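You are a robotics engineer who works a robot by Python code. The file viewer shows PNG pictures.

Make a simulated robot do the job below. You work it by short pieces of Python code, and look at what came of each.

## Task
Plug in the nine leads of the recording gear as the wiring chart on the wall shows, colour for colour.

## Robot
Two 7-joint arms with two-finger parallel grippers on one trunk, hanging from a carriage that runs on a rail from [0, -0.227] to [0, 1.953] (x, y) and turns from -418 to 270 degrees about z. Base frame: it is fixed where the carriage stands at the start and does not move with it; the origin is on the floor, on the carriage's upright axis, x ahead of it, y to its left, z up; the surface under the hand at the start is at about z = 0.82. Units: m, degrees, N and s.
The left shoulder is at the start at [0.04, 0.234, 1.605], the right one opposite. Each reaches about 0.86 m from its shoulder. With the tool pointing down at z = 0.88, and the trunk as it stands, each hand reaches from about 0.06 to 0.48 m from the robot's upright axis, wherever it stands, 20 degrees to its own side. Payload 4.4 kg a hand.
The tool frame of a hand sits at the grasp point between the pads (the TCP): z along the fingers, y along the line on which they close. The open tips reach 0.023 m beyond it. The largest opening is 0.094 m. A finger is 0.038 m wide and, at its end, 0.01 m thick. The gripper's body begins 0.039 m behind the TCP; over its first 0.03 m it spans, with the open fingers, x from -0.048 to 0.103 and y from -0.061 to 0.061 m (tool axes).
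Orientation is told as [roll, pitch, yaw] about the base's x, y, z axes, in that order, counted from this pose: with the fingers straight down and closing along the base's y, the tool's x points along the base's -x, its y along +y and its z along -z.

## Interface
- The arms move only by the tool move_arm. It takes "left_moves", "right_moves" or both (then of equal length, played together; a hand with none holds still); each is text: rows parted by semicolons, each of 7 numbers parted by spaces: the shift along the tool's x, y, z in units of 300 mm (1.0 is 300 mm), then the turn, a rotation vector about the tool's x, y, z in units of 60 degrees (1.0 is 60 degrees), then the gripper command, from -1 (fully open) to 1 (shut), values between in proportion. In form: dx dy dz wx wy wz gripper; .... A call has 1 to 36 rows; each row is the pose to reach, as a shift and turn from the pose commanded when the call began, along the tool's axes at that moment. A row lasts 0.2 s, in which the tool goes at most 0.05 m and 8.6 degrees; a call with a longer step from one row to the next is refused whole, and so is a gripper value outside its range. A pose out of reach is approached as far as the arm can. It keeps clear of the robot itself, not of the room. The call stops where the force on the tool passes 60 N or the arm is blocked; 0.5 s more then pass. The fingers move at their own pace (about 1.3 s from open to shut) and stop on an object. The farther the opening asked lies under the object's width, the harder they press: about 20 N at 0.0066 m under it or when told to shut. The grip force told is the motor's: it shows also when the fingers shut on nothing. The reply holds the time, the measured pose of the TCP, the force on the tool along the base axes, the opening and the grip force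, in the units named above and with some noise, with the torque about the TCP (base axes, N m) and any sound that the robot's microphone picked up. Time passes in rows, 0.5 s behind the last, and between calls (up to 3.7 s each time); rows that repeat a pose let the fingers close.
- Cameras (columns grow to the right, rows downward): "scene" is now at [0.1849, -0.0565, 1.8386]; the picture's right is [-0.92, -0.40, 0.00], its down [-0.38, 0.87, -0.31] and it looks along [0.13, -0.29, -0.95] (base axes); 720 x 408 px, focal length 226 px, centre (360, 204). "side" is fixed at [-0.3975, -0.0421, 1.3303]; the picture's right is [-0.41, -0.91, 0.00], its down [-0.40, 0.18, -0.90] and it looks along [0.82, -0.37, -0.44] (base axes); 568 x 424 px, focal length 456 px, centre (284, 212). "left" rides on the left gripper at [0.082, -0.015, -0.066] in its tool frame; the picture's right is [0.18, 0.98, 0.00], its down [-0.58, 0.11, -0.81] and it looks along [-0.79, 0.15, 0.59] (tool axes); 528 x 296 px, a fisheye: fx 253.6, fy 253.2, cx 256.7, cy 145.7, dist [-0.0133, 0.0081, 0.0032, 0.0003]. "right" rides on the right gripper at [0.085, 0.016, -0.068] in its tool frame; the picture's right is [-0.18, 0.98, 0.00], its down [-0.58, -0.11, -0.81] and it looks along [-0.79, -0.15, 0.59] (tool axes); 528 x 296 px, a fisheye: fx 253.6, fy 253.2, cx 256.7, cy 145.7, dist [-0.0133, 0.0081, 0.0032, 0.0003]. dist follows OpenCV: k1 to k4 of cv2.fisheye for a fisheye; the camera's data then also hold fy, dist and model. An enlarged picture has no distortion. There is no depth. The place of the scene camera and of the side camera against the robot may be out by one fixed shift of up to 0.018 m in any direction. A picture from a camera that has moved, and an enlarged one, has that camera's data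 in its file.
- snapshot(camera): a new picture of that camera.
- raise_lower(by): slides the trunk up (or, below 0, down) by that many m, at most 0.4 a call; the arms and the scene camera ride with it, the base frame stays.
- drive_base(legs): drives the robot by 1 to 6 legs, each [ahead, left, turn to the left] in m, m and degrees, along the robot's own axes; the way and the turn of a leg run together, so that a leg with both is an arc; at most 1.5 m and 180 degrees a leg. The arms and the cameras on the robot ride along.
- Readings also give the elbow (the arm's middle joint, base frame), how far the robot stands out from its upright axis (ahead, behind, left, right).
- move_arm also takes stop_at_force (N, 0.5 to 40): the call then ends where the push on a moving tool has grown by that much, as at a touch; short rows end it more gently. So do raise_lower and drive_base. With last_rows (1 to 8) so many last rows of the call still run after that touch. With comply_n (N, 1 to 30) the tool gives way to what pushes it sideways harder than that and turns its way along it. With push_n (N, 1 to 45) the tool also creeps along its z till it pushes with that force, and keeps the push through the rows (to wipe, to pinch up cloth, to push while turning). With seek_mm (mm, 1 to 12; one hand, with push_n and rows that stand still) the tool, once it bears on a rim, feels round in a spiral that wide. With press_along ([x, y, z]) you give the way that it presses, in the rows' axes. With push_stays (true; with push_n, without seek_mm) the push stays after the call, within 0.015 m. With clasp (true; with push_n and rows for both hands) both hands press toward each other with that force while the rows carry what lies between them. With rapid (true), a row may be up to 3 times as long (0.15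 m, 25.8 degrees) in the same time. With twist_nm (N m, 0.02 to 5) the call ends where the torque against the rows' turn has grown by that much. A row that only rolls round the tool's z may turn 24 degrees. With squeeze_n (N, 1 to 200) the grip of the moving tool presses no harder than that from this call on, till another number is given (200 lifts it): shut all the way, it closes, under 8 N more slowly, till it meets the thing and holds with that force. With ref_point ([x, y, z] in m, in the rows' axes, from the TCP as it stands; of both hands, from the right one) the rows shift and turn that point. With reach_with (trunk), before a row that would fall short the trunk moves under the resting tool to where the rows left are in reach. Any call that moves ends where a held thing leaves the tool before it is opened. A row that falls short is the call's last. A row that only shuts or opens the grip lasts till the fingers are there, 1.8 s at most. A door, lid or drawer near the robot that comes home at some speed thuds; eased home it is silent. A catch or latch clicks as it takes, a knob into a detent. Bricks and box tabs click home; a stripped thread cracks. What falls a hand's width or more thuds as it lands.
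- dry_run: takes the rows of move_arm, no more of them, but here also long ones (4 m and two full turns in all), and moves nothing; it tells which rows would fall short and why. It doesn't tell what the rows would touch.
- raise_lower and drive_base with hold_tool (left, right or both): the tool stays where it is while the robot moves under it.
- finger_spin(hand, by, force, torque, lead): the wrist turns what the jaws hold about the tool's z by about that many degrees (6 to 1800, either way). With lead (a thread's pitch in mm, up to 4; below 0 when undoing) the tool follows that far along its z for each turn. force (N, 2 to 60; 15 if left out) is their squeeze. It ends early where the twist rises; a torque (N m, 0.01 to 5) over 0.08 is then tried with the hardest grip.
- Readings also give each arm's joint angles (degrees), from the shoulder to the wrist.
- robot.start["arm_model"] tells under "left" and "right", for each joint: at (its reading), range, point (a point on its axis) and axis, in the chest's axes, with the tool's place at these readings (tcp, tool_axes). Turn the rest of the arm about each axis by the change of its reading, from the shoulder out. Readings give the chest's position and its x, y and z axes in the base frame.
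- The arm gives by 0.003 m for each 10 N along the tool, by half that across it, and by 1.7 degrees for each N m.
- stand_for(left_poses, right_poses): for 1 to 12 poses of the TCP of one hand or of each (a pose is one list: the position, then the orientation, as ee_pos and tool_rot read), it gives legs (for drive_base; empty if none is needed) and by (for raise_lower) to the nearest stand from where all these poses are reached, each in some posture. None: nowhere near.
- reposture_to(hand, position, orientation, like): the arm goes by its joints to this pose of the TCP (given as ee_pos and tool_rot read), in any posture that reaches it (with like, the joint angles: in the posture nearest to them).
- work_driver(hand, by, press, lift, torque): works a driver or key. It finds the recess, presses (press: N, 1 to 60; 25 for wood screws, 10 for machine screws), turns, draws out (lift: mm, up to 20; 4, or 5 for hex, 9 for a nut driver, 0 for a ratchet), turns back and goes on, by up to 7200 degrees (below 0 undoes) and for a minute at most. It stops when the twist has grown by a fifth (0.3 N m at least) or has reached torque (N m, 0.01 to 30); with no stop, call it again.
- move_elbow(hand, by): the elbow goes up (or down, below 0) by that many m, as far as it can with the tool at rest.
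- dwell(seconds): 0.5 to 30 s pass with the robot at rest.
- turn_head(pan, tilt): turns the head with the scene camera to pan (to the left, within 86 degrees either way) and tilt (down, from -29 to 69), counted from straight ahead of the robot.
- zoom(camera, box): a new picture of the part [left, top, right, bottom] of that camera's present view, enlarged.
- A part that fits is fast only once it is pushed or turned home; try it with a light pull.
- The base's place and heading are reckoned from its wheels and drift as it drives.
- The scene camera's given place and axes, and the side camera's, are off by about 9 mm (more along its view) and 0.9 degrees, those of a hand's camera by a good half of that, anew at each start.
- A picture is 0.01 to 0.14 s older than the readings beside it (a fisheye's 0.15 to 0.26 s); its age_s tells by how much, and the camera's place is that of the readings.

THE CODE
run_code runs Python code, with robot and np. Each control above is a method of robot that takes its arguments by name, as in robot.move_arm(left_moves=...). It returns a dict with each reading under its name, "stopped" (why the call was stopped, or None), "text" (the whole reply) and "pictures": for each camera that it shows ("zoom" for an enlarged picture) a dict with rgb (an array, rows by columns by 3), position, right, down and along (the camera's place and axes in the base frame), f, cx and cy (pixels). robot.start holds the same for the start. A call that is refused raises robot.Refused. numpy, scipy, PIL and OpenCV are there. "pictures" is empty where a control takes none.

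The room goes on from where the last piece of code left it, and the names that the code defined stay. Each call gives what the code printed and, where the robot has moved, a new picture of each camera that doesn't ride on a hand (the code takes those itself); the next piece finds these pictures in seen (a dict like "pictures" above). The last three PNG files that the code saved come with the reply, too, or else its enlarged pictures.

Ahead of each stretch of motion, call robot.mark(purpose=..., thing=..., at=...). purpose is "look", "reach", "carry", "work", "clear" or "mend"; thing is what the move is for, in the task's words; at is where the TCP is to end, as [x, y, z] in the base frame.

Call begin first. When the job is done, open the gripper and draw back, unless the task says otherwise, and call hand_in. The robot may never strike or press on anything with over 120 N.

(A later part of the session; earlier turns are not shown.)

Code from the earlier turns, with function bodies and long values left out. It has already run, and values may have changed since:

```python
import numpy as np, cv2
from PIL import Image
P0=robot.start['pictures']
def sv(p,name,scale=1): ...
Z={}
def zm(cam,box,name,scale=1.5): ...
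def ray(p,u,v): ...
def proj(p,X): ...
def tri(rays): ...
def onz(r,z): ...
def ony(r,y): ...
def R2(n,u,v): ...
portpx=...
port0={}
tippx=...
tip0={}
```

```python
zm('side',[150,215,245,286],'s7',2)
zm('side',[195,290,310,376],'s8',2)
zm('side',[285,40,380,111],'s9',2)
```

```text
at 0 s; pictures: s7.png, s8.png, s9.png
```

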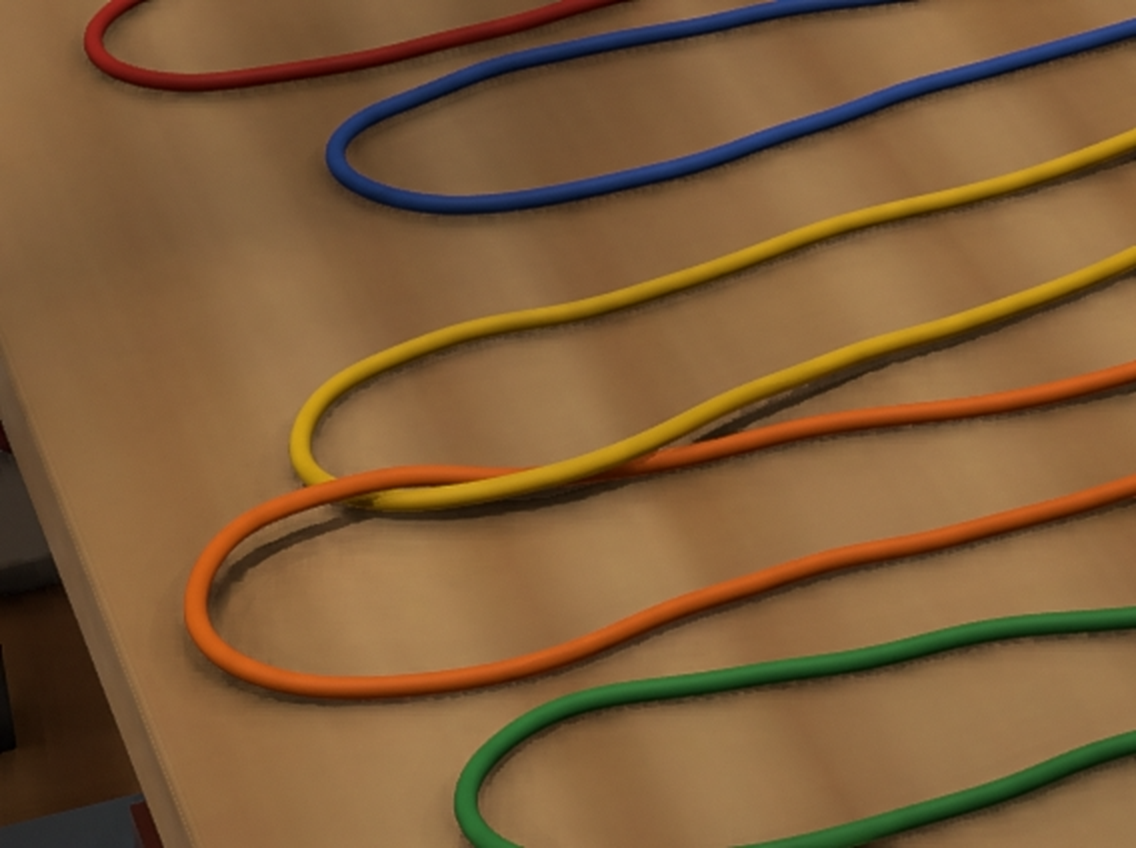

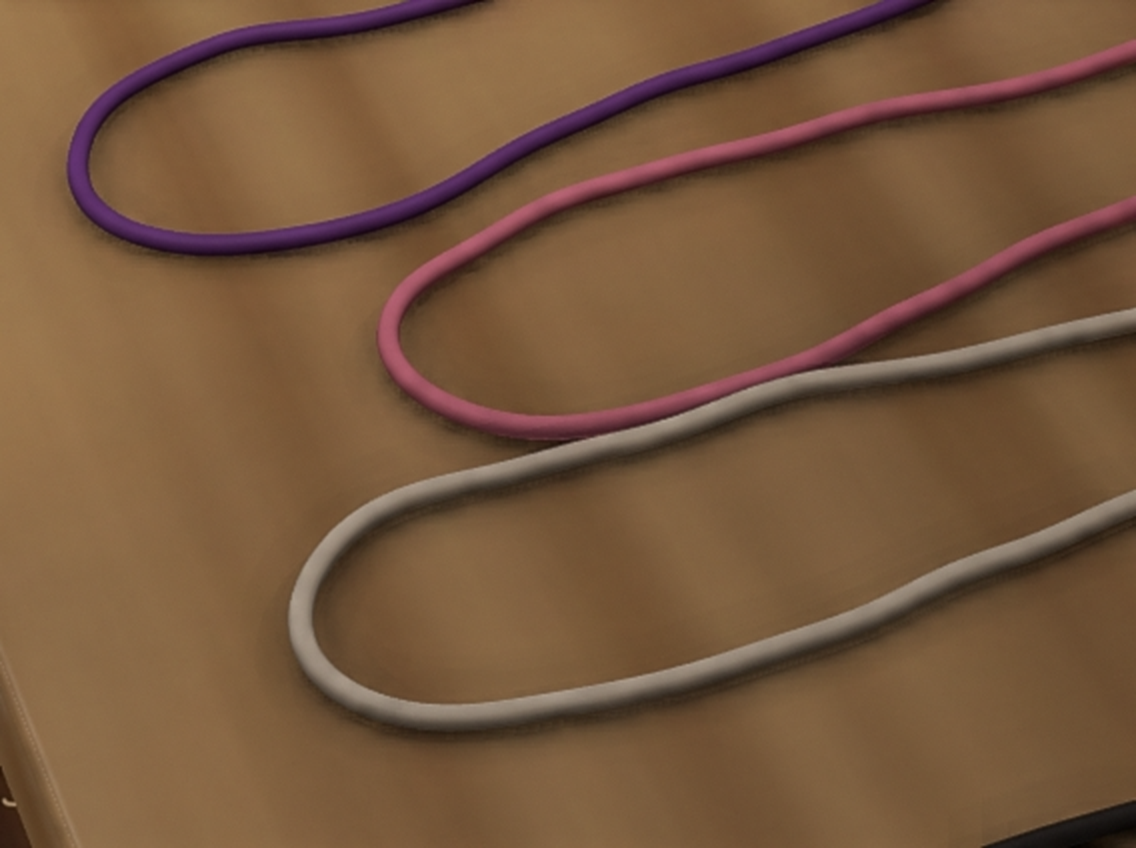

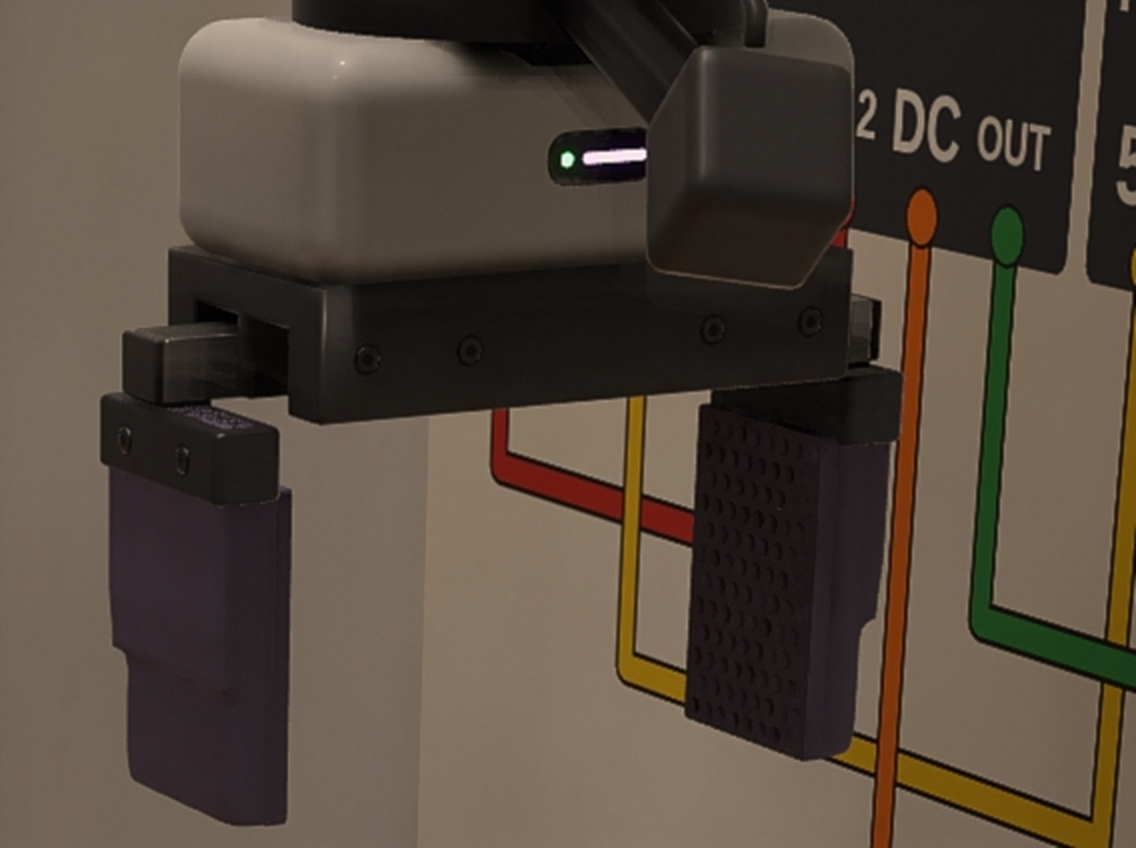

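```python
from scipy.spatial.transform import Rotation as Rot
RB=np.diag([-1.,1,-1])
def Rtool(rpy): return Rot.from_euler('xyz',rpy,degrees=True).as_matrix()@RB
def rpy_of(R): return Rot.from_matrix(R@RB.T).as_euler('xyz',degrees=True)
# box corners
for nm,a,b in [('mic top front L',('s1',143,97),('c1',193,156)),('mic top fr R',('s1',346,251),('c1',441,250)),('mic bot fr L',('s1',152,483),('c1',252,287)),
 ('mic top back R',('s1',781,178),('c1',562,38)),('rec top fr R',('s1',683,514),('c1',800,385)),('pow top fr R',('s2',336,247),('c2',573,285)),('vid top fr R',('s2',903,683),('c2',960,434)),
 ('mon top fr L',('s2',980,417),('c2',1016,390)),('mon bot fr L',('s3',214,462),('c2',939,540)),('drv top fr R',('s3',757,428),('c2',1326,576)),('drv bot fr L',('s3',504,727),('c2',1146,621))]:
    print(nm,*tri([R2(*a),R2(*b)]))
# plug dims: tip, face centre, body rear centre, boot end
def dims(n,pts,z):
    P=[onz(R2(n,*p),z) for p in pts]; print(n,[round(1000*np.linalg.norm(p-P[0]),1) for p in P])
dims('c1',[(219,405),(208,428),(178,484),(169,506)],0.8106)
dims('c1',[(539,545),(534,561),(516,623),(509,648)],0.8112)
dims('c2',[(354,437),(343,461),(319,524),(311,548)],0.8125)
dims('c2',[(692,498),(687,514),(665,577),(658,600)],0.8134)
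dims('c3',[(731,217),(726,234),(698,299),(688,323)],0.8137)
dims('c3',[(910,435),(904,455),(883,522),(875,548)],0.8157)
dims('c3',[(707,228),(745,241)],0.8197); dims('c3',[(881,446),(928,462)],0.822)
dims('c3',[(552,94),(578,103)],0.8134); dims('c3',[(210,41),(235,50)],0.8134)
# overlay of gripper box
def overlay(p,tcp,R,name,scale=2,extra=[]):
    im=cv2.resize(np.asarray(p['rgb']).astype(np.uint8),None,fx=scale,fy=scale,interpolation=cv2.INTER_CUBIC)
    def box(x0,x1,y0,y1,z0,z1,c):
        V=np.array([[x,y,z] for x in(x0,x1) for y in(y0,y1) for z in (z0,z1)])
        U=proj(p,tcp+V@R.T)*scale
        for i in range(8):
            for j in range(i):
                if bin(i^j).count('1')==1: cv2.line(im,tuple(U[i].astype(int)),tuple(U[j].astype(int)),c,1,cv2.LINE_AA)
    for b in extra: box(*b)
    Image.fromarray(im).save(name)
S=robot.start
ex=[(-.019,.019,.047,.057,-.03,.023,(0,255,0)),(-.019,.019,-.057,-.047,-.03,.023,(0,255,0)),(-.048,.103,-.061,.061,-.069,-.039,(255,255,0))]
overlay(Z['s9'],np.array(S['right_ee_pos']),Rtool(S['right_tool_rot']),'o1.png',2,ex)
zm('side',[25,40,155,150],'s10',2)
overlay(Z['s10'],np.array(S['left_ee_pos']),Rtool(S['left_tool_rot']),'s10.png',2,ex)
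zm('scene',[320,75,410,150],'c4',2)
overlay(Z['c4'],np.array(S['right_ee_pos']),Rtool(S['right_tool_rot']),'c4.png',2,ex)
```

```text
mic top front L [ 0.7148 -0.4961  0.9041] [np.float64(0.0020041758227614527), np.float64(0.0020041758227615715)]
mic top fr R [ 0.6043 -0.4977  0.9045] [np.float64(0.0018887685283869283), np.float64(0.001888768528386734)]
mic bot fr L [ 0.7151 -0.4959  0.8058] [np.float64(0.0011601759008505127), np.float64(0.001160175900850227)]
mic top back R [ 0.6043 -0.6046  0.905 ] [np.float64(0.0021014456250255955), np.float64(0.002101445625025526)]
rec top fr R [ 0.4498 -0.4998  0.9048] [np.float64(0.002535171205865029), np.float64(0.0025351712058647824)]
pow top fr R [ 0.295  -0.5017  0.906 ] [np.float64(0.0030641727560004814), np.float64(0.0030641727560003136)]
vid top fr R [ 0.14  -0.503  0.907] [np.float64(0.002909521074812305), np.float64(0.002909521074812309)]
mon top fr L [ 0.1302 -0.5026  0.9568] [np.float64(0.0031632190480715603), np.float64(0.003163219048071618)]
mon bot fr L [ 0.1273 -0.5019  0.8098] [np.float64(0.0034707310817557514), np.float64(0.003470731081755591)]
drv top fr R [-0.0011 -0.5035  0.9076] [np.float64(0.0031157343959848285), np.float64(0.0031157343959847586)]
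drv bot fr L [ 0.0398 -0.5021  0.8114] [np.float64(0.0035200773124277173), np.float64(0.003520077312427631)]
c1 [np.float64(0.0), np.float64(11.5), np.float64(39.8), np.float64(50.4)]
c1 [np.float64(0.0), np.float64(7.5), np.float64(36.3), np.float64(47.8)]
c2 [np.float64(0.0), np.float64(11.5), np.float64(40.7), np.float64(51.6)]
c2 [np.float64(0.0), np.float64(7.3), np.float64(36.2), np.float64(46.6)]
c3 [np.float64(0.0), np.float64(7.5), np.float64(37.4), np.float64(48.2)]
c3 [np.float64(0.0), np.float64(8.5), np.float64(36.8), np.float64(47.6)]
c3 [np.float64(0.0), np.float64(15.7)]
c3 [np.float64(0.0), np.float64(18.7)]
c3 [np.float64(0.0), np.float64(11.1)]
c3 [np.float64(0.0), np.float64(11.0)]
at 0 s; pictures: o1.png, s10.png, c4.png
```

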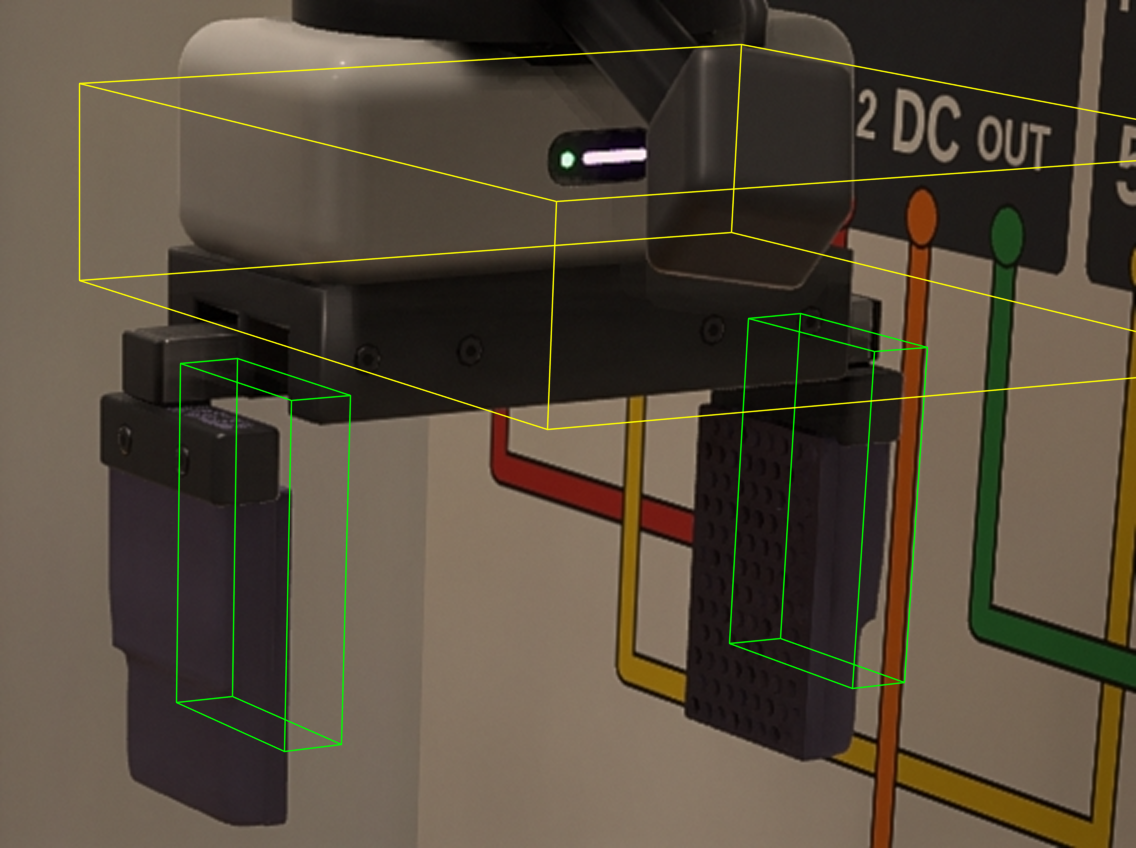

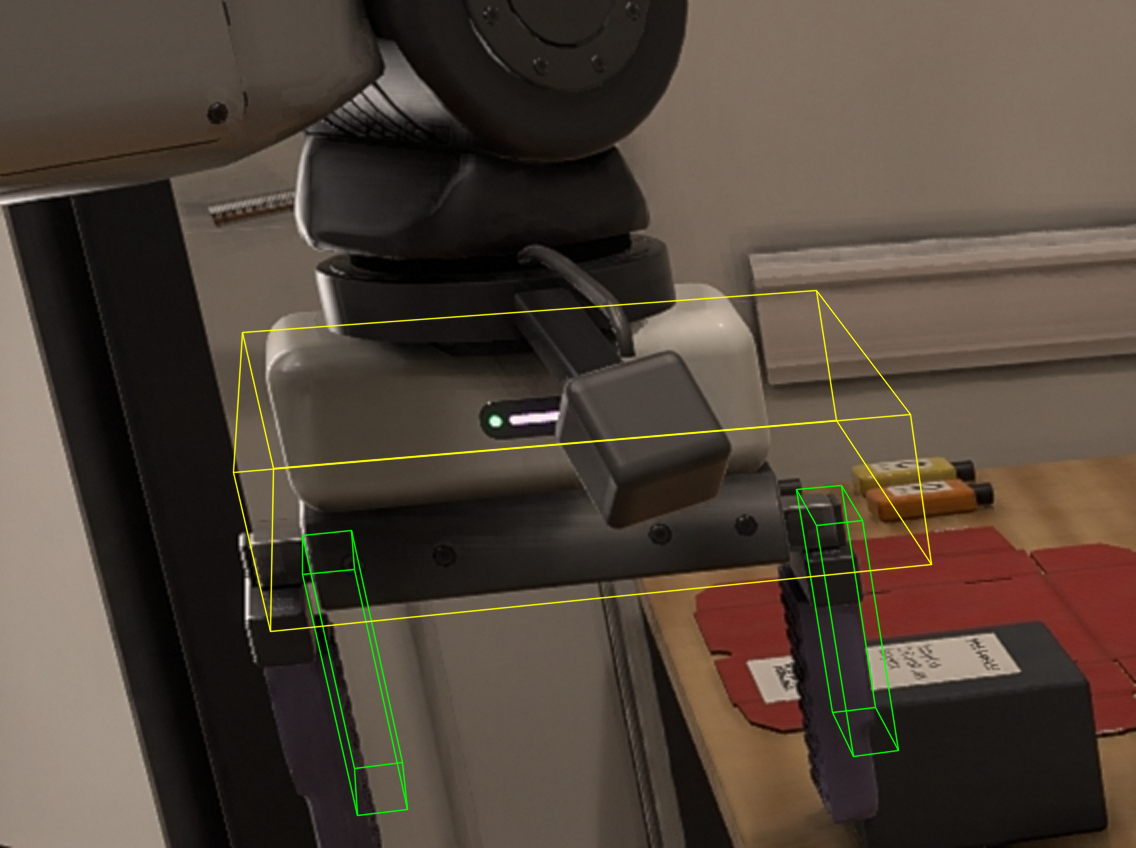

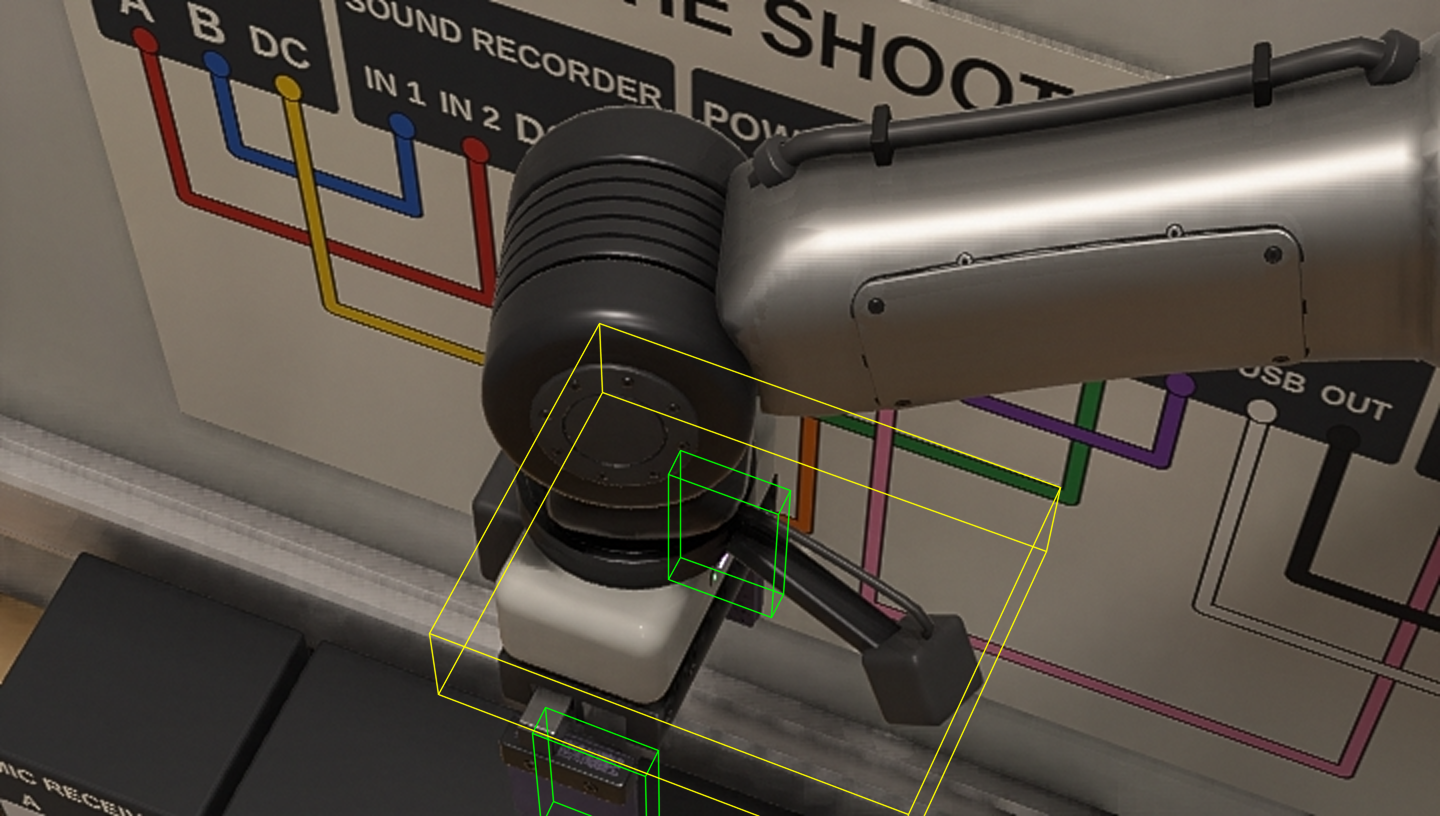

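```python
zm('left',[100,50,210,190],'l1',2)
zm('left',[300,70,410,210],'l2',2)
for k in ['l1','l2']: print({a:b for a,b in Z[k].items() if a!='rgb'},Z[k]['rgb'].shape)
sv(P0['scene'],'scene0.png',2)
sc,sd,lf,rt=P0['scene'],P0['side'],P0['left'],P0['right']
print('chart corners')
print(tri([ray(sc,280+79/3.6,40+27/3.6),ray(rt,0,0)][:1]+[ray(sc,0,0)]) if False else '')
print('chart br',tri([ray(sc,280+578/3.6,40+402/3.6),ray(sd,500,215)]))
print('chart bl',tri([ray(sc,280+141/3.6,40+248/3.6),ray(sd,320,128)]))
print('tripod hub',tri([ray(sc,241,270),ray(sd,50,378),ray(lf,290,33)]))
print('bench front',onz(ray(sc,395,278),0.81),onz(ray(sc,60,125),0.81),onz(ray(sc,445,195),0.81))
```

```text
{'position': array([ 0.3617, -0.0812,  1.1779]), 'right': array([-0.1836,  0.983 ,  0.0006]), 'down': array([0.5817, 0.1082, 0.8062]), 'along': array([ 0.7924,  0.1485, -0.5917]), 'f': 788.8, 'cx': 636.9, 'cy': 366.3, 'age_s': 0.223} (528, 528, 3)
{'position': array([ 0.3617, -0.0812,  1.1779]), 'right': array([-0.1836,  0.983 ,  0.0006]), 'down': array([0.5817, 0.1082, 0.8062]), 'along': array([ 0.7924,  0.1485, -0.5917]), 'f': 805.4, 'cx': -95.8, 'cy': 286.8, 'age_s': 0.223} (528, 528, 3)
chart corners

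chart br (array([ 0.0797, -0.6678,  0.9845]), [np.float64(0.005724868931351115), np.float64(0.0057248689313514544)])
chart bl (array([ 0.6565, -0.6413,  0.9933]), [np.float64(0.014679498465681935), np.float64(0.014679498465681744)])
tripod hub (array([0.9308, 0.2022, 0.1601]), [np.float64(0.05722545050967686), np.float64(0.008619631640802507), np.float64(0.06530430197859555)])
bench front [ 0.0473 -0.1204  0.81  ] [ 1.9973 -0.1245  0.81  ] [-0.0377 -0.5776  0.81  ]
at 0 s; pictures: l1.png, l2.png, scene0.png
```

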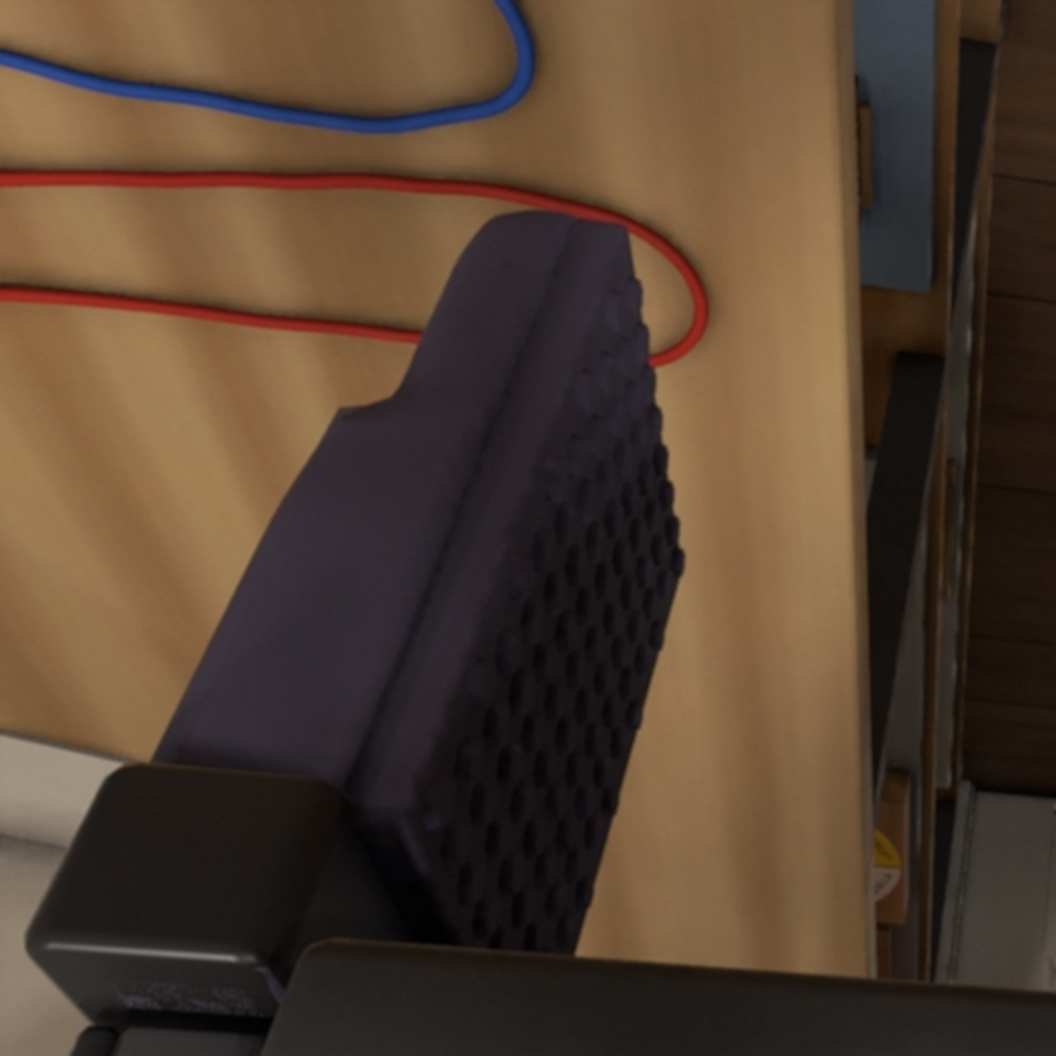

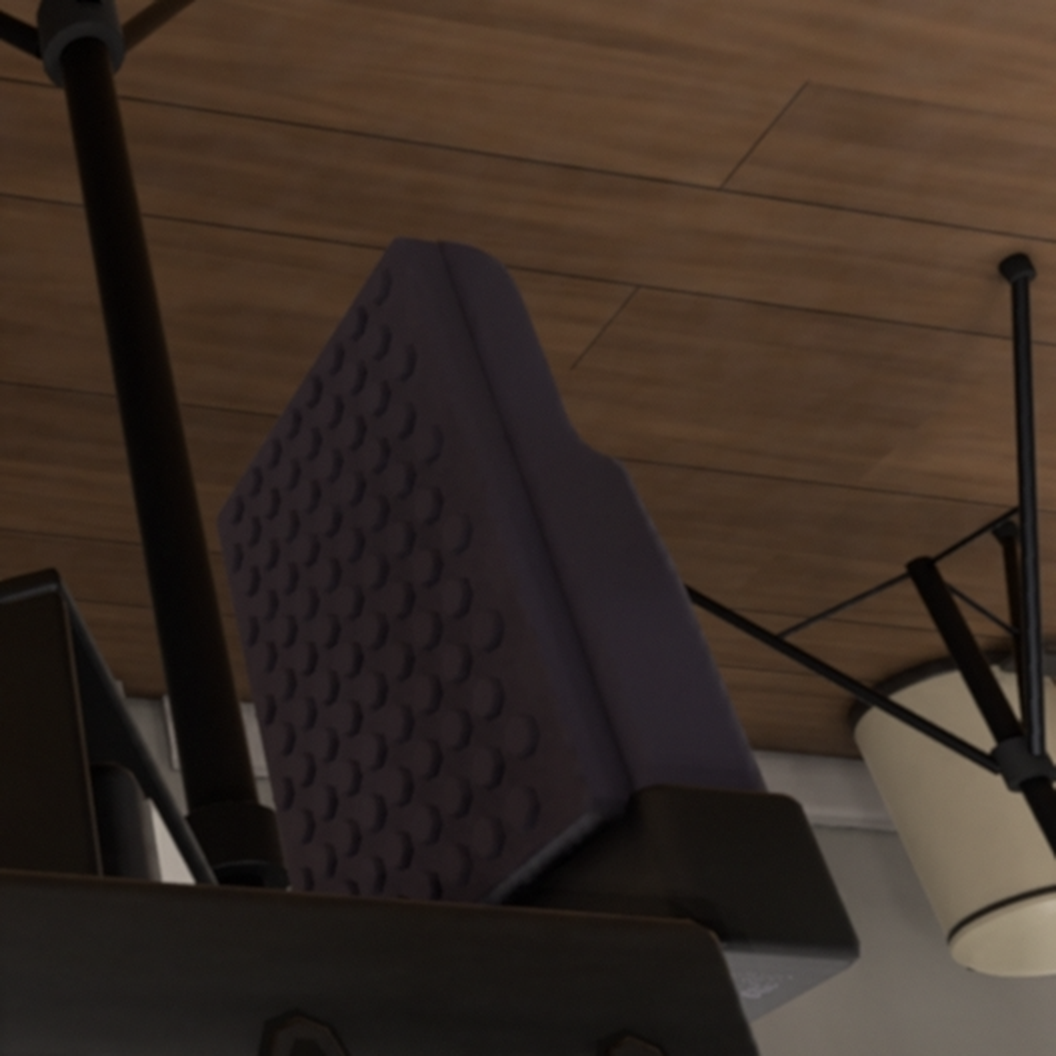

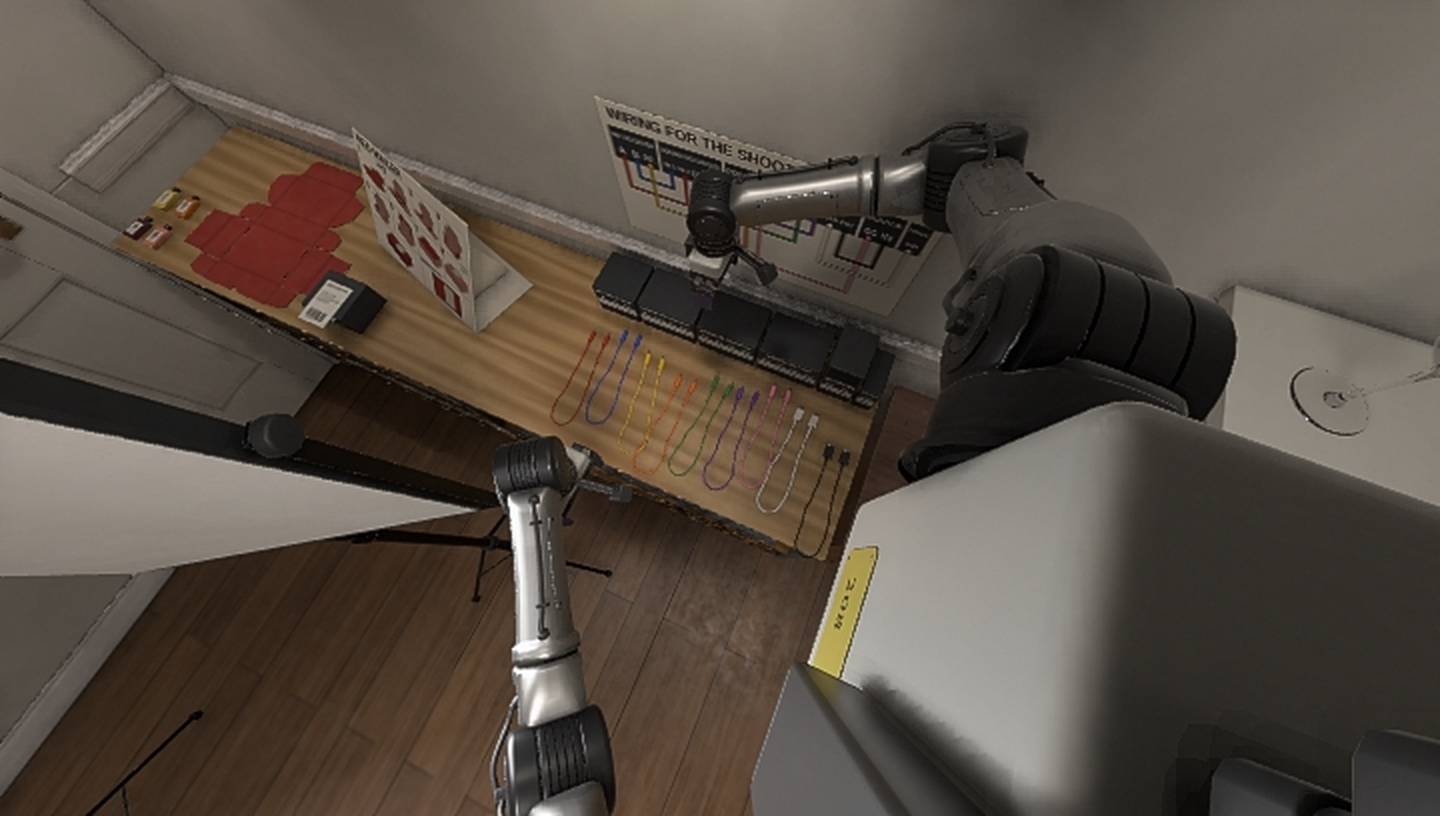

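```python
print('softbox corner',tri([ray(sc,248,254),ray(sd,60,168)]))
for z in [0.8,0.9,1.0,1.1,1.2,1.3]:
    print(z,'cab corner',onz(ray(sc,616,144),z),'cab edge',onz(ray(sc,612,210),z),'glass foot',onz(ray(sc,666,200),z),'side glass',onz(ray(sd,550,365),z))
zm('side',[440,320,568,424],'s11',2)
zm('scene',[590,120,720,260],'c5',2)
print(ray(sc,616,144))
print(rpy_of(np.array([[0,1,0],[1,0,0],[0,0,-1.]])))
for poses in [[[0.70,-0.47,0.885,0,0,-90],[0.70,-0.39,0.845,0,0,-90],[0.35,-0.39,0.845,0,0,-90]],[[0.70,-0.47,0.885,0,0,-90],[0.70,-0.39,0.845,0,0,-90],[0.02,-0.47,0.885,0,0,-90],[0.01,-0.35,0.845,0,0,-90]]]:
    r=robot.stand_for(left_poses=poses); print(r if not isinstance(r,dict) else r.get('text'))
```

```text
softbox corner (array([0.5952, 0.0224, 0.9963]), [np.float64(0.007941845670532103), np.float64(0.007941845670532093)])
0.8 cab corner [-0.7871 -1.2288  0.8   ] cab edge [-0.7976 -0.8325  0.8   ] glass foot [-1.0346 -0.9927  0.8   ] side glass [-0.0843 -0.6407  0.8   ]
0.9 cab corner [-0.6935 -1.1159  0.9   ] cab edge [-0.703  -0.7578  0.9   ] glass foot [-0.9172 -0.9026  0.9   ] side glass [-0.1433 -0.5278  0.9   ]
1.0 cab corner [-0.5999 -1.003   1.    ] cab edge [-0.6084 -0.6831  1.    ] glass foot [-0.7997 -0.8124  1.    ] side glass [-0.2024 -0.415   1.    ]
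1.1 cab corner [-0.5063 -0.8902  1.1   ] cab edge [-0.5138 -0.6084  1.1   ] glass foot [-0.6823 -0.7223  1.1   ] side glass [-0.2615 -0.3021  1.1   ]
1.2 cab corner [-0.4127 -0.7773  1.2   ] cab edge [-0.4192 -0.5337  1.2   ] glass foot [-0.5649 -0.6322  1.2   ] side glass [-0.3205 -0.1892  1.2   ]
1.3 cab corner [-0.3192 -0.6644  1.3   ] cab edge [-0.3246 -0.4589  1.3   ] glass foot [-0.4475 -0.542   1.3   ] side glass [-0.3796 -0.0763  1.3   ]
(array([ 0.1849, -0.0565,  1.8386]), array([-0.5273, -0.636 , -0.5635]))
[  0.   0. -90.]
legs: [[0.0, -0.2235, 0.0], [0.0, 0.0, -60.0]]
by: -0.5
legs: [[0.0, -0.15, 0.0], [0.0, 0.0, -90.0]]
by: -0.4
at 0 s; pictures: scene, side, s11.png, c5.png
```

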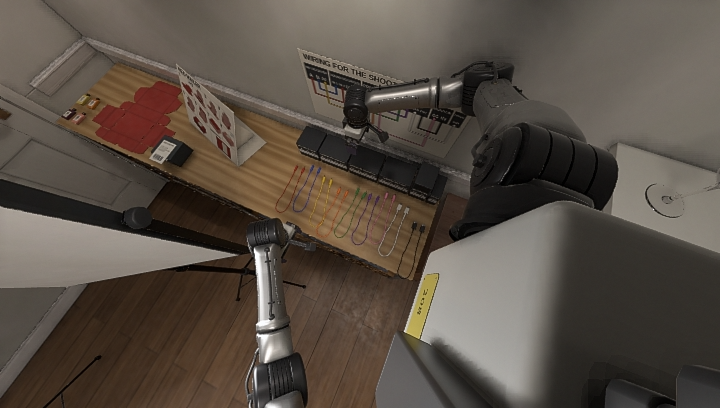

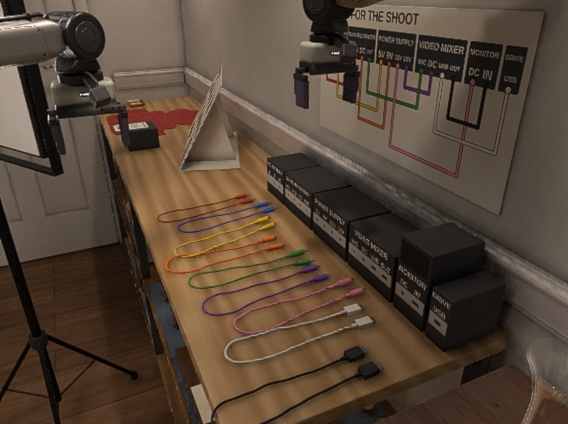

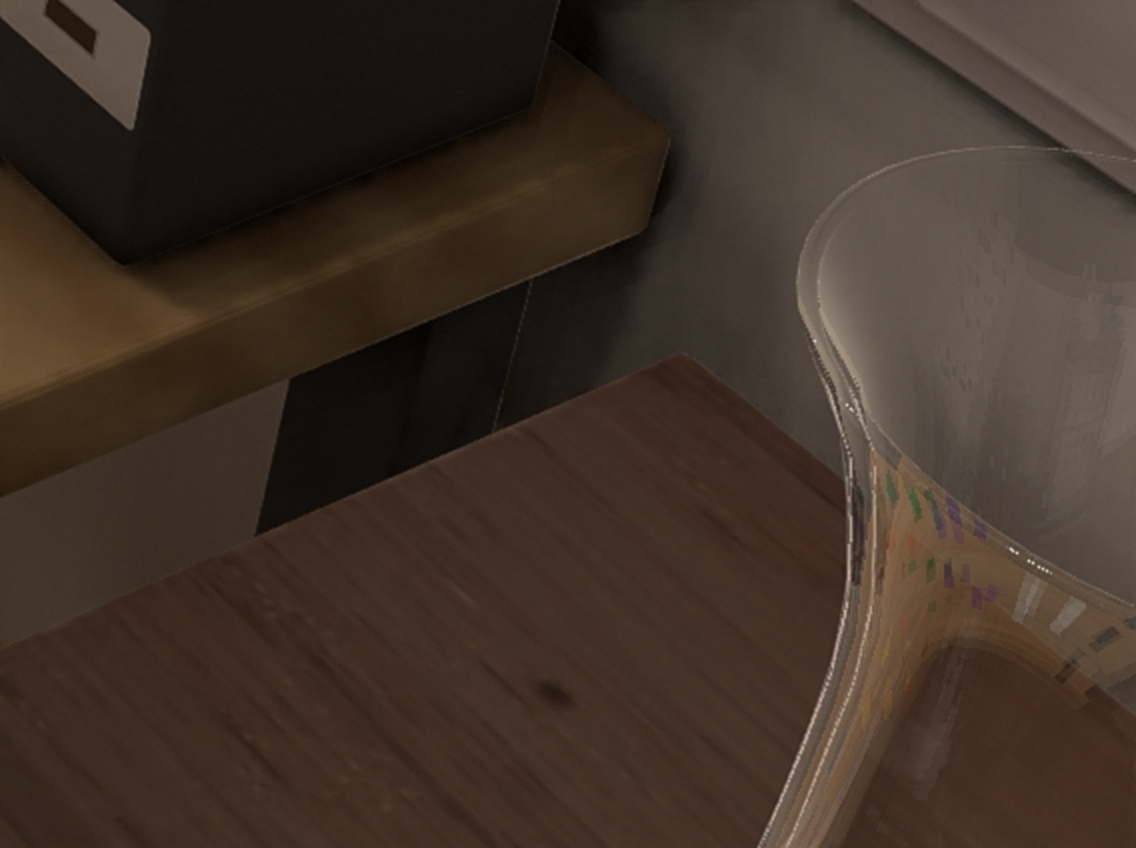

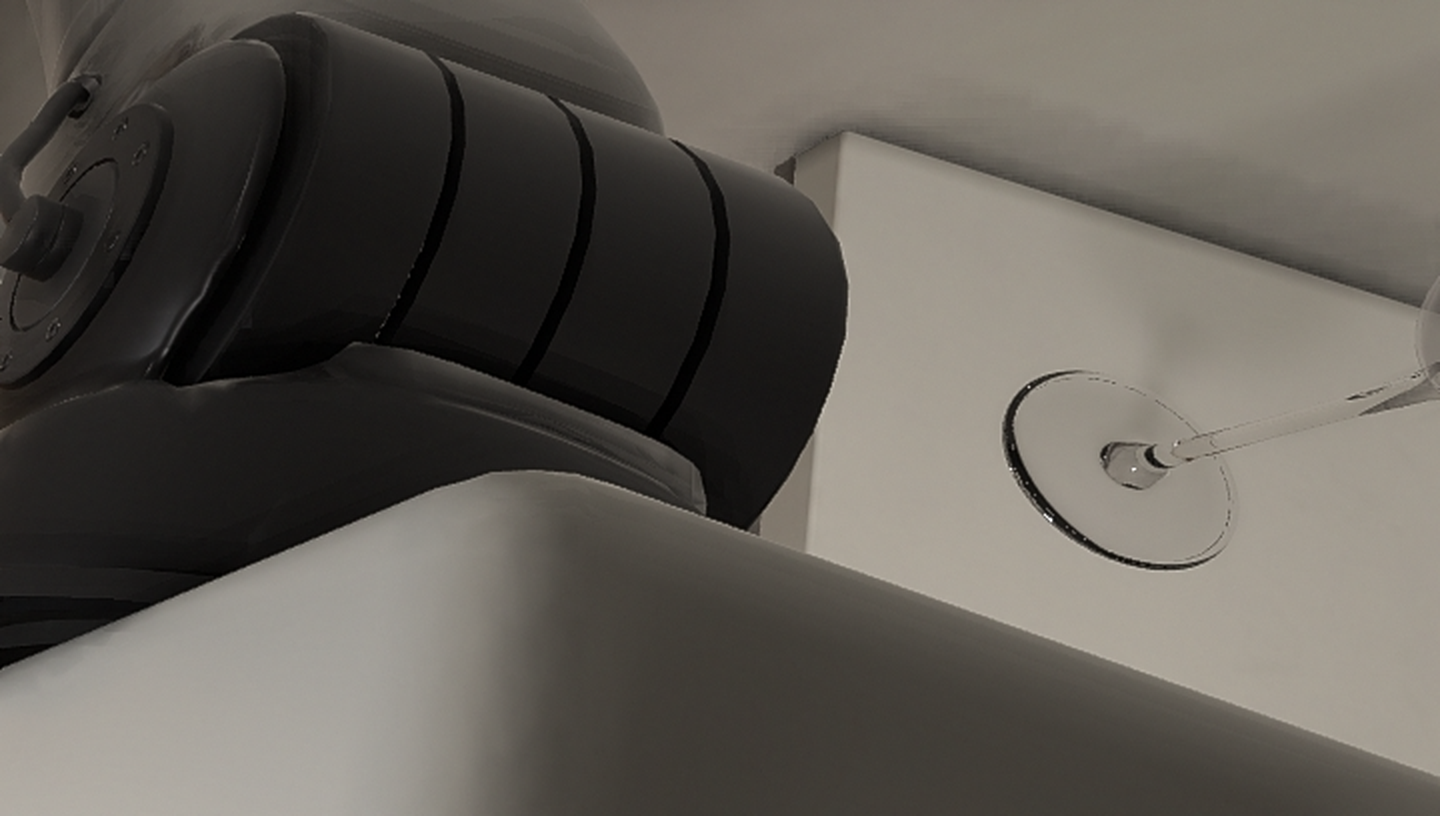

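```python
from scipy.optimize import least_squares
AM=robot.start['arm_model']
def fk(hand,q):
    m=AM[hand]; T=np.eye(4); pts=[]
    for i in range(7):
        a=np.array(m['axis'][i]);a=a/np.linalg.norm(a);p=np.array(m['point'][i])
        pts.append(T[:3,:3]@p+T[:3,3])
        R=Rot.from_rotvec(a*np.radians(q[i]-m['at'][i])).as_matrix()
        Ti=np.eye(4);Ti[:3,:3]=R;Ti[:3,3]=p-R@p;T=T@Ti
    return T[:3,:3]@np.array(m['tcp'])+T[:3,3],T[:3,:3]@np.array(m['tool_axes']).T,np.array(pts)
def ik(hand,p,R,q0,w=1e-4):
    rg=np.array(AM[hand]['range'])
    def f(q):
        pp,RR,_=fk(hand,q)
        return np.r_[pp-p,0.2*Rot.from_matrix(RR@R.T).as_rotvec(),w*(q-q0)/10]
    s=least_squares(f,np.clip(q0,rg[:,0]+1,rg[:,1]-1),bounds=(rg[:,0],rg[:,1]))
    return s.x,np.linalg.norm(s.fun[:6])
def Rz(a): return Rot.from_euler('z',a,degrees=True).as_matrix()
for hd,y0,h in [(-115,-0.04,1.28)]:
    C=np.array([0,y0,h]);Rc=Rz(hd);q=np.array([20,30,0,100,0,-90,0.])
    for p in [(0.3,-0.33,1.0),(0.7,-0.40,0.845),(0.693,-0.475,0.885),(0.5,-0.38,0.845),(0.5,-0.475,0.885),(0.3,-0.41,0.845),(0.3,-0.475,0.885),(0.1,-0.475,0.885),(0.012,-0.35,0.845)]:
        q,e=ik('left',Rc.T@(np.array(p)-C),Rc.T@Rtool([0,0,-90]),q)
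        print(p,np.round(q),round(e,4),'elbow',np.round(C+Rc@fk('left',q)[2][3],2))

ST={'left':None,'right':None}
def upd(r):
    global LAST
    LAST=r
    for h in('left','right'):
        if h+'_ee_pos' in r: ST[h]=(np.array(r[h+'_ee_pos']),Rtool(r[h+'_tool_rot']))
upd(robot.start)
CMD={h:(ST[h][0].copy(),ST[h][1].copy()) for h in ST}
def rows_text(hand,poses):
    p0,R0=CMD[hand]; out=[]
    for p,R,g in poses:
        d=R0.T@(np.asarray(p)-p0)/0.3; w=np.degrees(Rot.from_matrix(R0.T@R).as_rotvec())/60
        out.append(' '.join('%.6f'%x for x in np.r_[d,w,g]))
    return '; '.join(out)
def line(hand,p1,R1,g,n):
    p0,R0=CMD[hand]; rv=Rot.from_matrix(R0.T@R1).as_rotvec()
    out=[]
    for i in range(1,n+1):
        t=i/n; s=0.5*t+0.5*(3*t*t-2*t**3)
        out.append((p0+(np.array(p1)-p0)*s,R0@Rot.from_rotvec(rv*s).as_matrix(),g))
    return out
Lr=line('left',[0.17,0.40,1.33],Rtool([0,0,25]),-1,15)
Rr=line('right',[0.27,-0.29,1.27],Rtool([0,0,0]),-1,15)
r=robot.dry_run(left_moves=rows_text('left',Lr),right_moves=rows_text('right',Rr)); print(r['text'])
for h,L in(('left',Lr),('right',Rr)):
    q=np.array(AM[h]['at'])
    for p,R,g in L: q,e=ik(h,p-np.array([0,0,1.6058]),R,q)
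    print(h,np.round(q),e,fk(h,q)[2][3])
```

```text
(0.3, -0.33, 1.0) [ -42.   33.   42.  144.   62. -115.   35.] 0.0478 elbow [ 0.47 -0.1   1.04]
(0.7, -0.4, 0.845) [-45.  44.  54.  68.  62. -78. -30.] 0.0 elbow [ 0.52 -0.14  1.09]
(0.693, -0.475, 0.885) [-40.  52.  51.  65.  62. -82. -26.] 0.0 elbow [ 0.53 -0.2   1.11]
(0.5, -0.38, 0.845) [-48.  28.  46. 109.  49. -86.  -1.] 0.0 elbow [ 0.47 -0.06  1.05]
(0.5, -0.475, 0.885) [-38.  40.  44. 103.  53. -92.   3.] 0.0 elbow [ 0.49 -0.15  1.05]
(0.3, -0.41, 0.845) [-33.  25.  22. 126.  33. -99.  24.] 0.0 elbow [ 0.42 -0.11  0.98]
(0.3, -0.475, 0.885) [ -22.   31.   22.  123.   38. -107.   25.] 0.0 elbow [ 0.42 -0.18  0.98]
(0.1, -0.475, 0.885) [  -1.   24.  -10.  123.   26. -115.   48.] 0.0 elbow [ 0.32 -0.26  0.93]
(0.012, -0.35, 0.845) [  -9.   14.  -28.  127.    9. -112.   58.] 0.0 elbow [ 0.28 -0.18  0.91]
left hand would fall short: row 10, 11, 12, 13, 14, 15 (row 10: joint 4 at its end (1 is at the shoulder); short by 0.005 m and 0.0 degrees; the last pose is in reach with the trunk moved by -0.3 m; with reach_with the robot looks for a place from which the rows are in reach)
left [-66.  61.  44. 144.  69. -86.  56.] 0.03256671131742056 [-0.0972  0.5736 -0.0858]
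right [  1.  59. -28. 141.  50. -99.  56.] 1.6559637293804428e-07 [ 0.07   -0.5467 -0.2069]
at 0 s; pictures: scene, side
```

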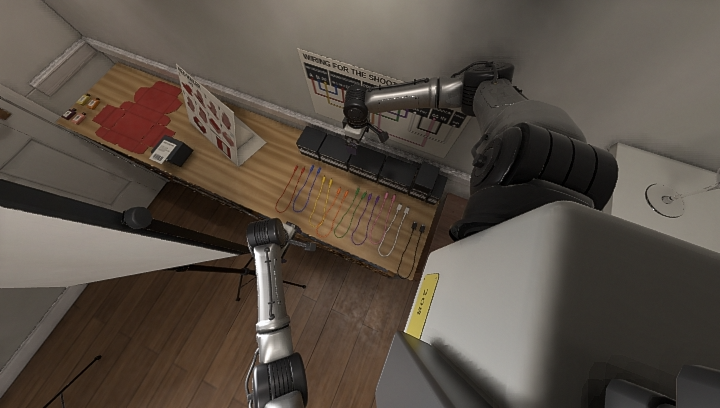

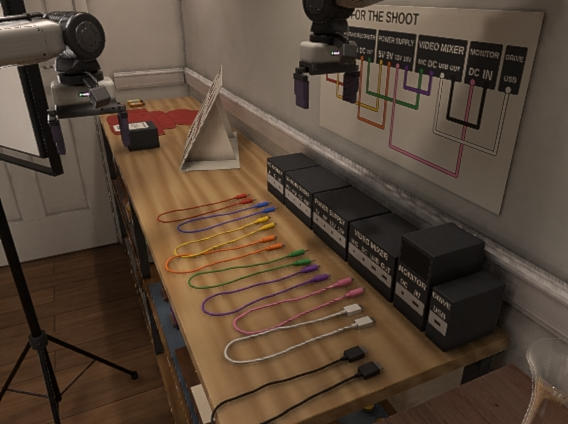

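```python
print('softbox bottom edge',onz(ray(sc,175,271),0.996))
def family(hand,p,R,n=40,seed=0):
    rng=np.random.default_rng(seed);out=[]
    for i in range(n):
        q0=np.array([rng.uniform(-60,60),rng.uniform(-10,70),rng.uniform(-70,70),110,rng.uniform(-70,70),-90,rng.uniform(-60,60)])
        q,e=ik(hand,np.array(p),R,q0,1e-5)
        if e<3e-4: out.append((q,fk(hand,q)[2][3]))
    out.sort(key=lambda a:a[1][2]); return out
for p in [(0.21,0.375,-0.39),(0.21,0.39,-0.42)]:
    print(p)
    for q,el in family('left',p,Rtool([0,0,25]))[:14:2]: print(np.round(q),np.round(el,2),round(np.hypot(*el[:2]),2))
for q in [(-10,15,0,130,0,-100,0),(-15,20,0,135,10,-100,10),(-15,15,10,135,0,-95,0),(-15,25,-5,135,15,-95,15)]:
    p,R,pts=fk('right',np.array(q,float)); print(q,p,np.round(rpy_of(R)),'elb',pts[3],'wr',pts[5])
```

```text
softbox bottom edge [0.8021 0.1869 0.996 ]
(0.21, 0.375, -0.39)
[ -26.   12.   24.  137.   23. -115.   18.] [-0.09  0.33 -0.34] 0.34
[ -26.   12.   24.  137.   23. -115.   18.] [-0.09  0.33 -0.34] 0.34
[ -26.   12.   24.  137.   23. -115.   18.] [-0.09  0.33 -0.34] 0.34
[ -26.   12.   24.  137.   23. -115.   18.] [-0.09  0.33 -0.34] 0.34
[ -26.   12.   24.  137.   23. -115.   18.] [-0.09  0.33 -0.34] 0.34
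[ -26.   12.   24.  137.   23. -115.   18.] [-0.09  0.33 -0.34] 0.34
[ -26.   12.   24.  137.   23. -115.   18.] [-0.09  0.33 -0.34] 0.34
(0.21, 0.39, -0.42)
[ -15.   -9.   39.  132.    3. -115.  -13.] [-0.03  0.2  -0.37] 0.2
[ -15.   -9.   39.  132.    3. -115.  -13.] [-0.03  0.2  -0.37] 0.2
[ -15.   -9.   39.  132.    3. -115.  -13.] [-0.03  0.2  -0.37] 0.2
[ -10.  -14.   44.  132.   -3. -115.  -22.] [-0.    0.17 -0.37] 0.17
[ -10.  -14.   44.  132.   -3. -115.  -22.] [-0.    0.17 -0.37] 0.17
[ -16.   -7.   38.  132.    4. -115.  -11.] [-0.04  0.21 -0.37] 0.21
[  -2.  -21.   53.  132.  -12. -114.  -34.] [ 0.05  0.13 -0.36] 0.13
(-10, 15, 0, 130, 0, -100, 0) [ 0.3607 -0.3196 -0.3798] [-16. -19.   8.] elb [ 0.008  -0.3313 -0.3617] wr [ 0.3044 -0.2834 -0.2322]
(-15, 20, 0, 135, 10, -100, 10) [ 0.3272 -0.31   -0.3761] [ -8. -19.   3.] elb [-0.0209 -0.3624 -0.3481] wr [ 0.2734 -0.2913 -0.2245]
(-15, 15, 10, 135, 0, -95, 0) [ 0.3407 -0.3746 -0.3531] [-19. -26.   2.] elb [-0.0235 -0.3365 -0.3561] wr [ 0.2714 -0.3251 -0.2153]
(-15, 25, -5, 135, 15, -95, 15) [ 0.3304 -0.2875 -0.3796] [ -4. -21.   6.] elb [-0.0181 -0.3901 -0.3371] wr [ 0.2711 -0.2824 -0.2289]
at 0 s; pictures: none, as the robot has not moved
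```

```python
qL=np.array([-35,22,32,132,35,-105,15.]); pL,RL,_=fk('left',qL)
qL,e=ik('left',pL,Rtool([0,0,25]),qL); print(qL,e,pL)
qR=np.array([-21,22,-3,137,12,-103,12.]); pR,RR,_=fk('right',qR); print(pR,rpy_of(RR))
for h,q1 in(('left',qL),('right',qR)):
    q0=np.array(AM[h]['at'])
    for t in np.linspace(0,1,6):
        p,R,pts=fk(h,q0+(q1-q0)*t); print(h,np.round(p+[0,0,1.6058],2),np.round(pts[3]+[0,0,1.6058],2),np.round(np.hypot(*p[:2]),2),np.round(np.hypot(*pts[3][:2]),2))
```

```text
[ -34.1659   21.3109   32.6193  131.6233   35.386  -106.2424   16.9781] 9.240948205497622e-08 [ 0.1833  0.4487 -0.3939]
[ 0.2747 -0.2948 -0.3986] [ -6.2387 -10.7913   5.2397]
left [ 0.44 -0.06  1.11] [0.25 0.2  1.3 ] 0.45 0.32
left [ 0.42 -0.    1.11] [0.18 0.23 1.26] 0.42 0.29
left [0.38 0.1  1.1 ] [0.1  0.27 1.24] 0.4 0.29
left [0.33 0.22 1.11] [0.02 0.31 1.24] 0.4 0.31
left [0.26 0.35 1.14] [-0.06  0.35  1.26] 0.43 0.35
left [0.18 0.45 1.21] [-0.13  0.39  1.31] 0.48 0.41
right [ 0.38 -0.49  1.16] [ 0.08 -0.56  1.42] 0.62 0.57
right [ 0.36 -0.43  1.15] [ 0.06 -0.53  1.38] 0.56 0.54
right [ 0.35 -0.37  1.15] [ 0.04 -0.5   1.34] 0.51 0.5
right [ 0.33 -0.33  1.16] [ 0.01 -0.46  1.31] 0.46 0.46
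right [ 0.3  -0.3   1.18] [-0.02 -0.42  1.28] 0.43 0.42
right [ 0.27 -0.29  1.21] [-0.06 -0.37  1.27] 0.4 0.38
at 0 s; pictures: none, as the robot has not moved
```

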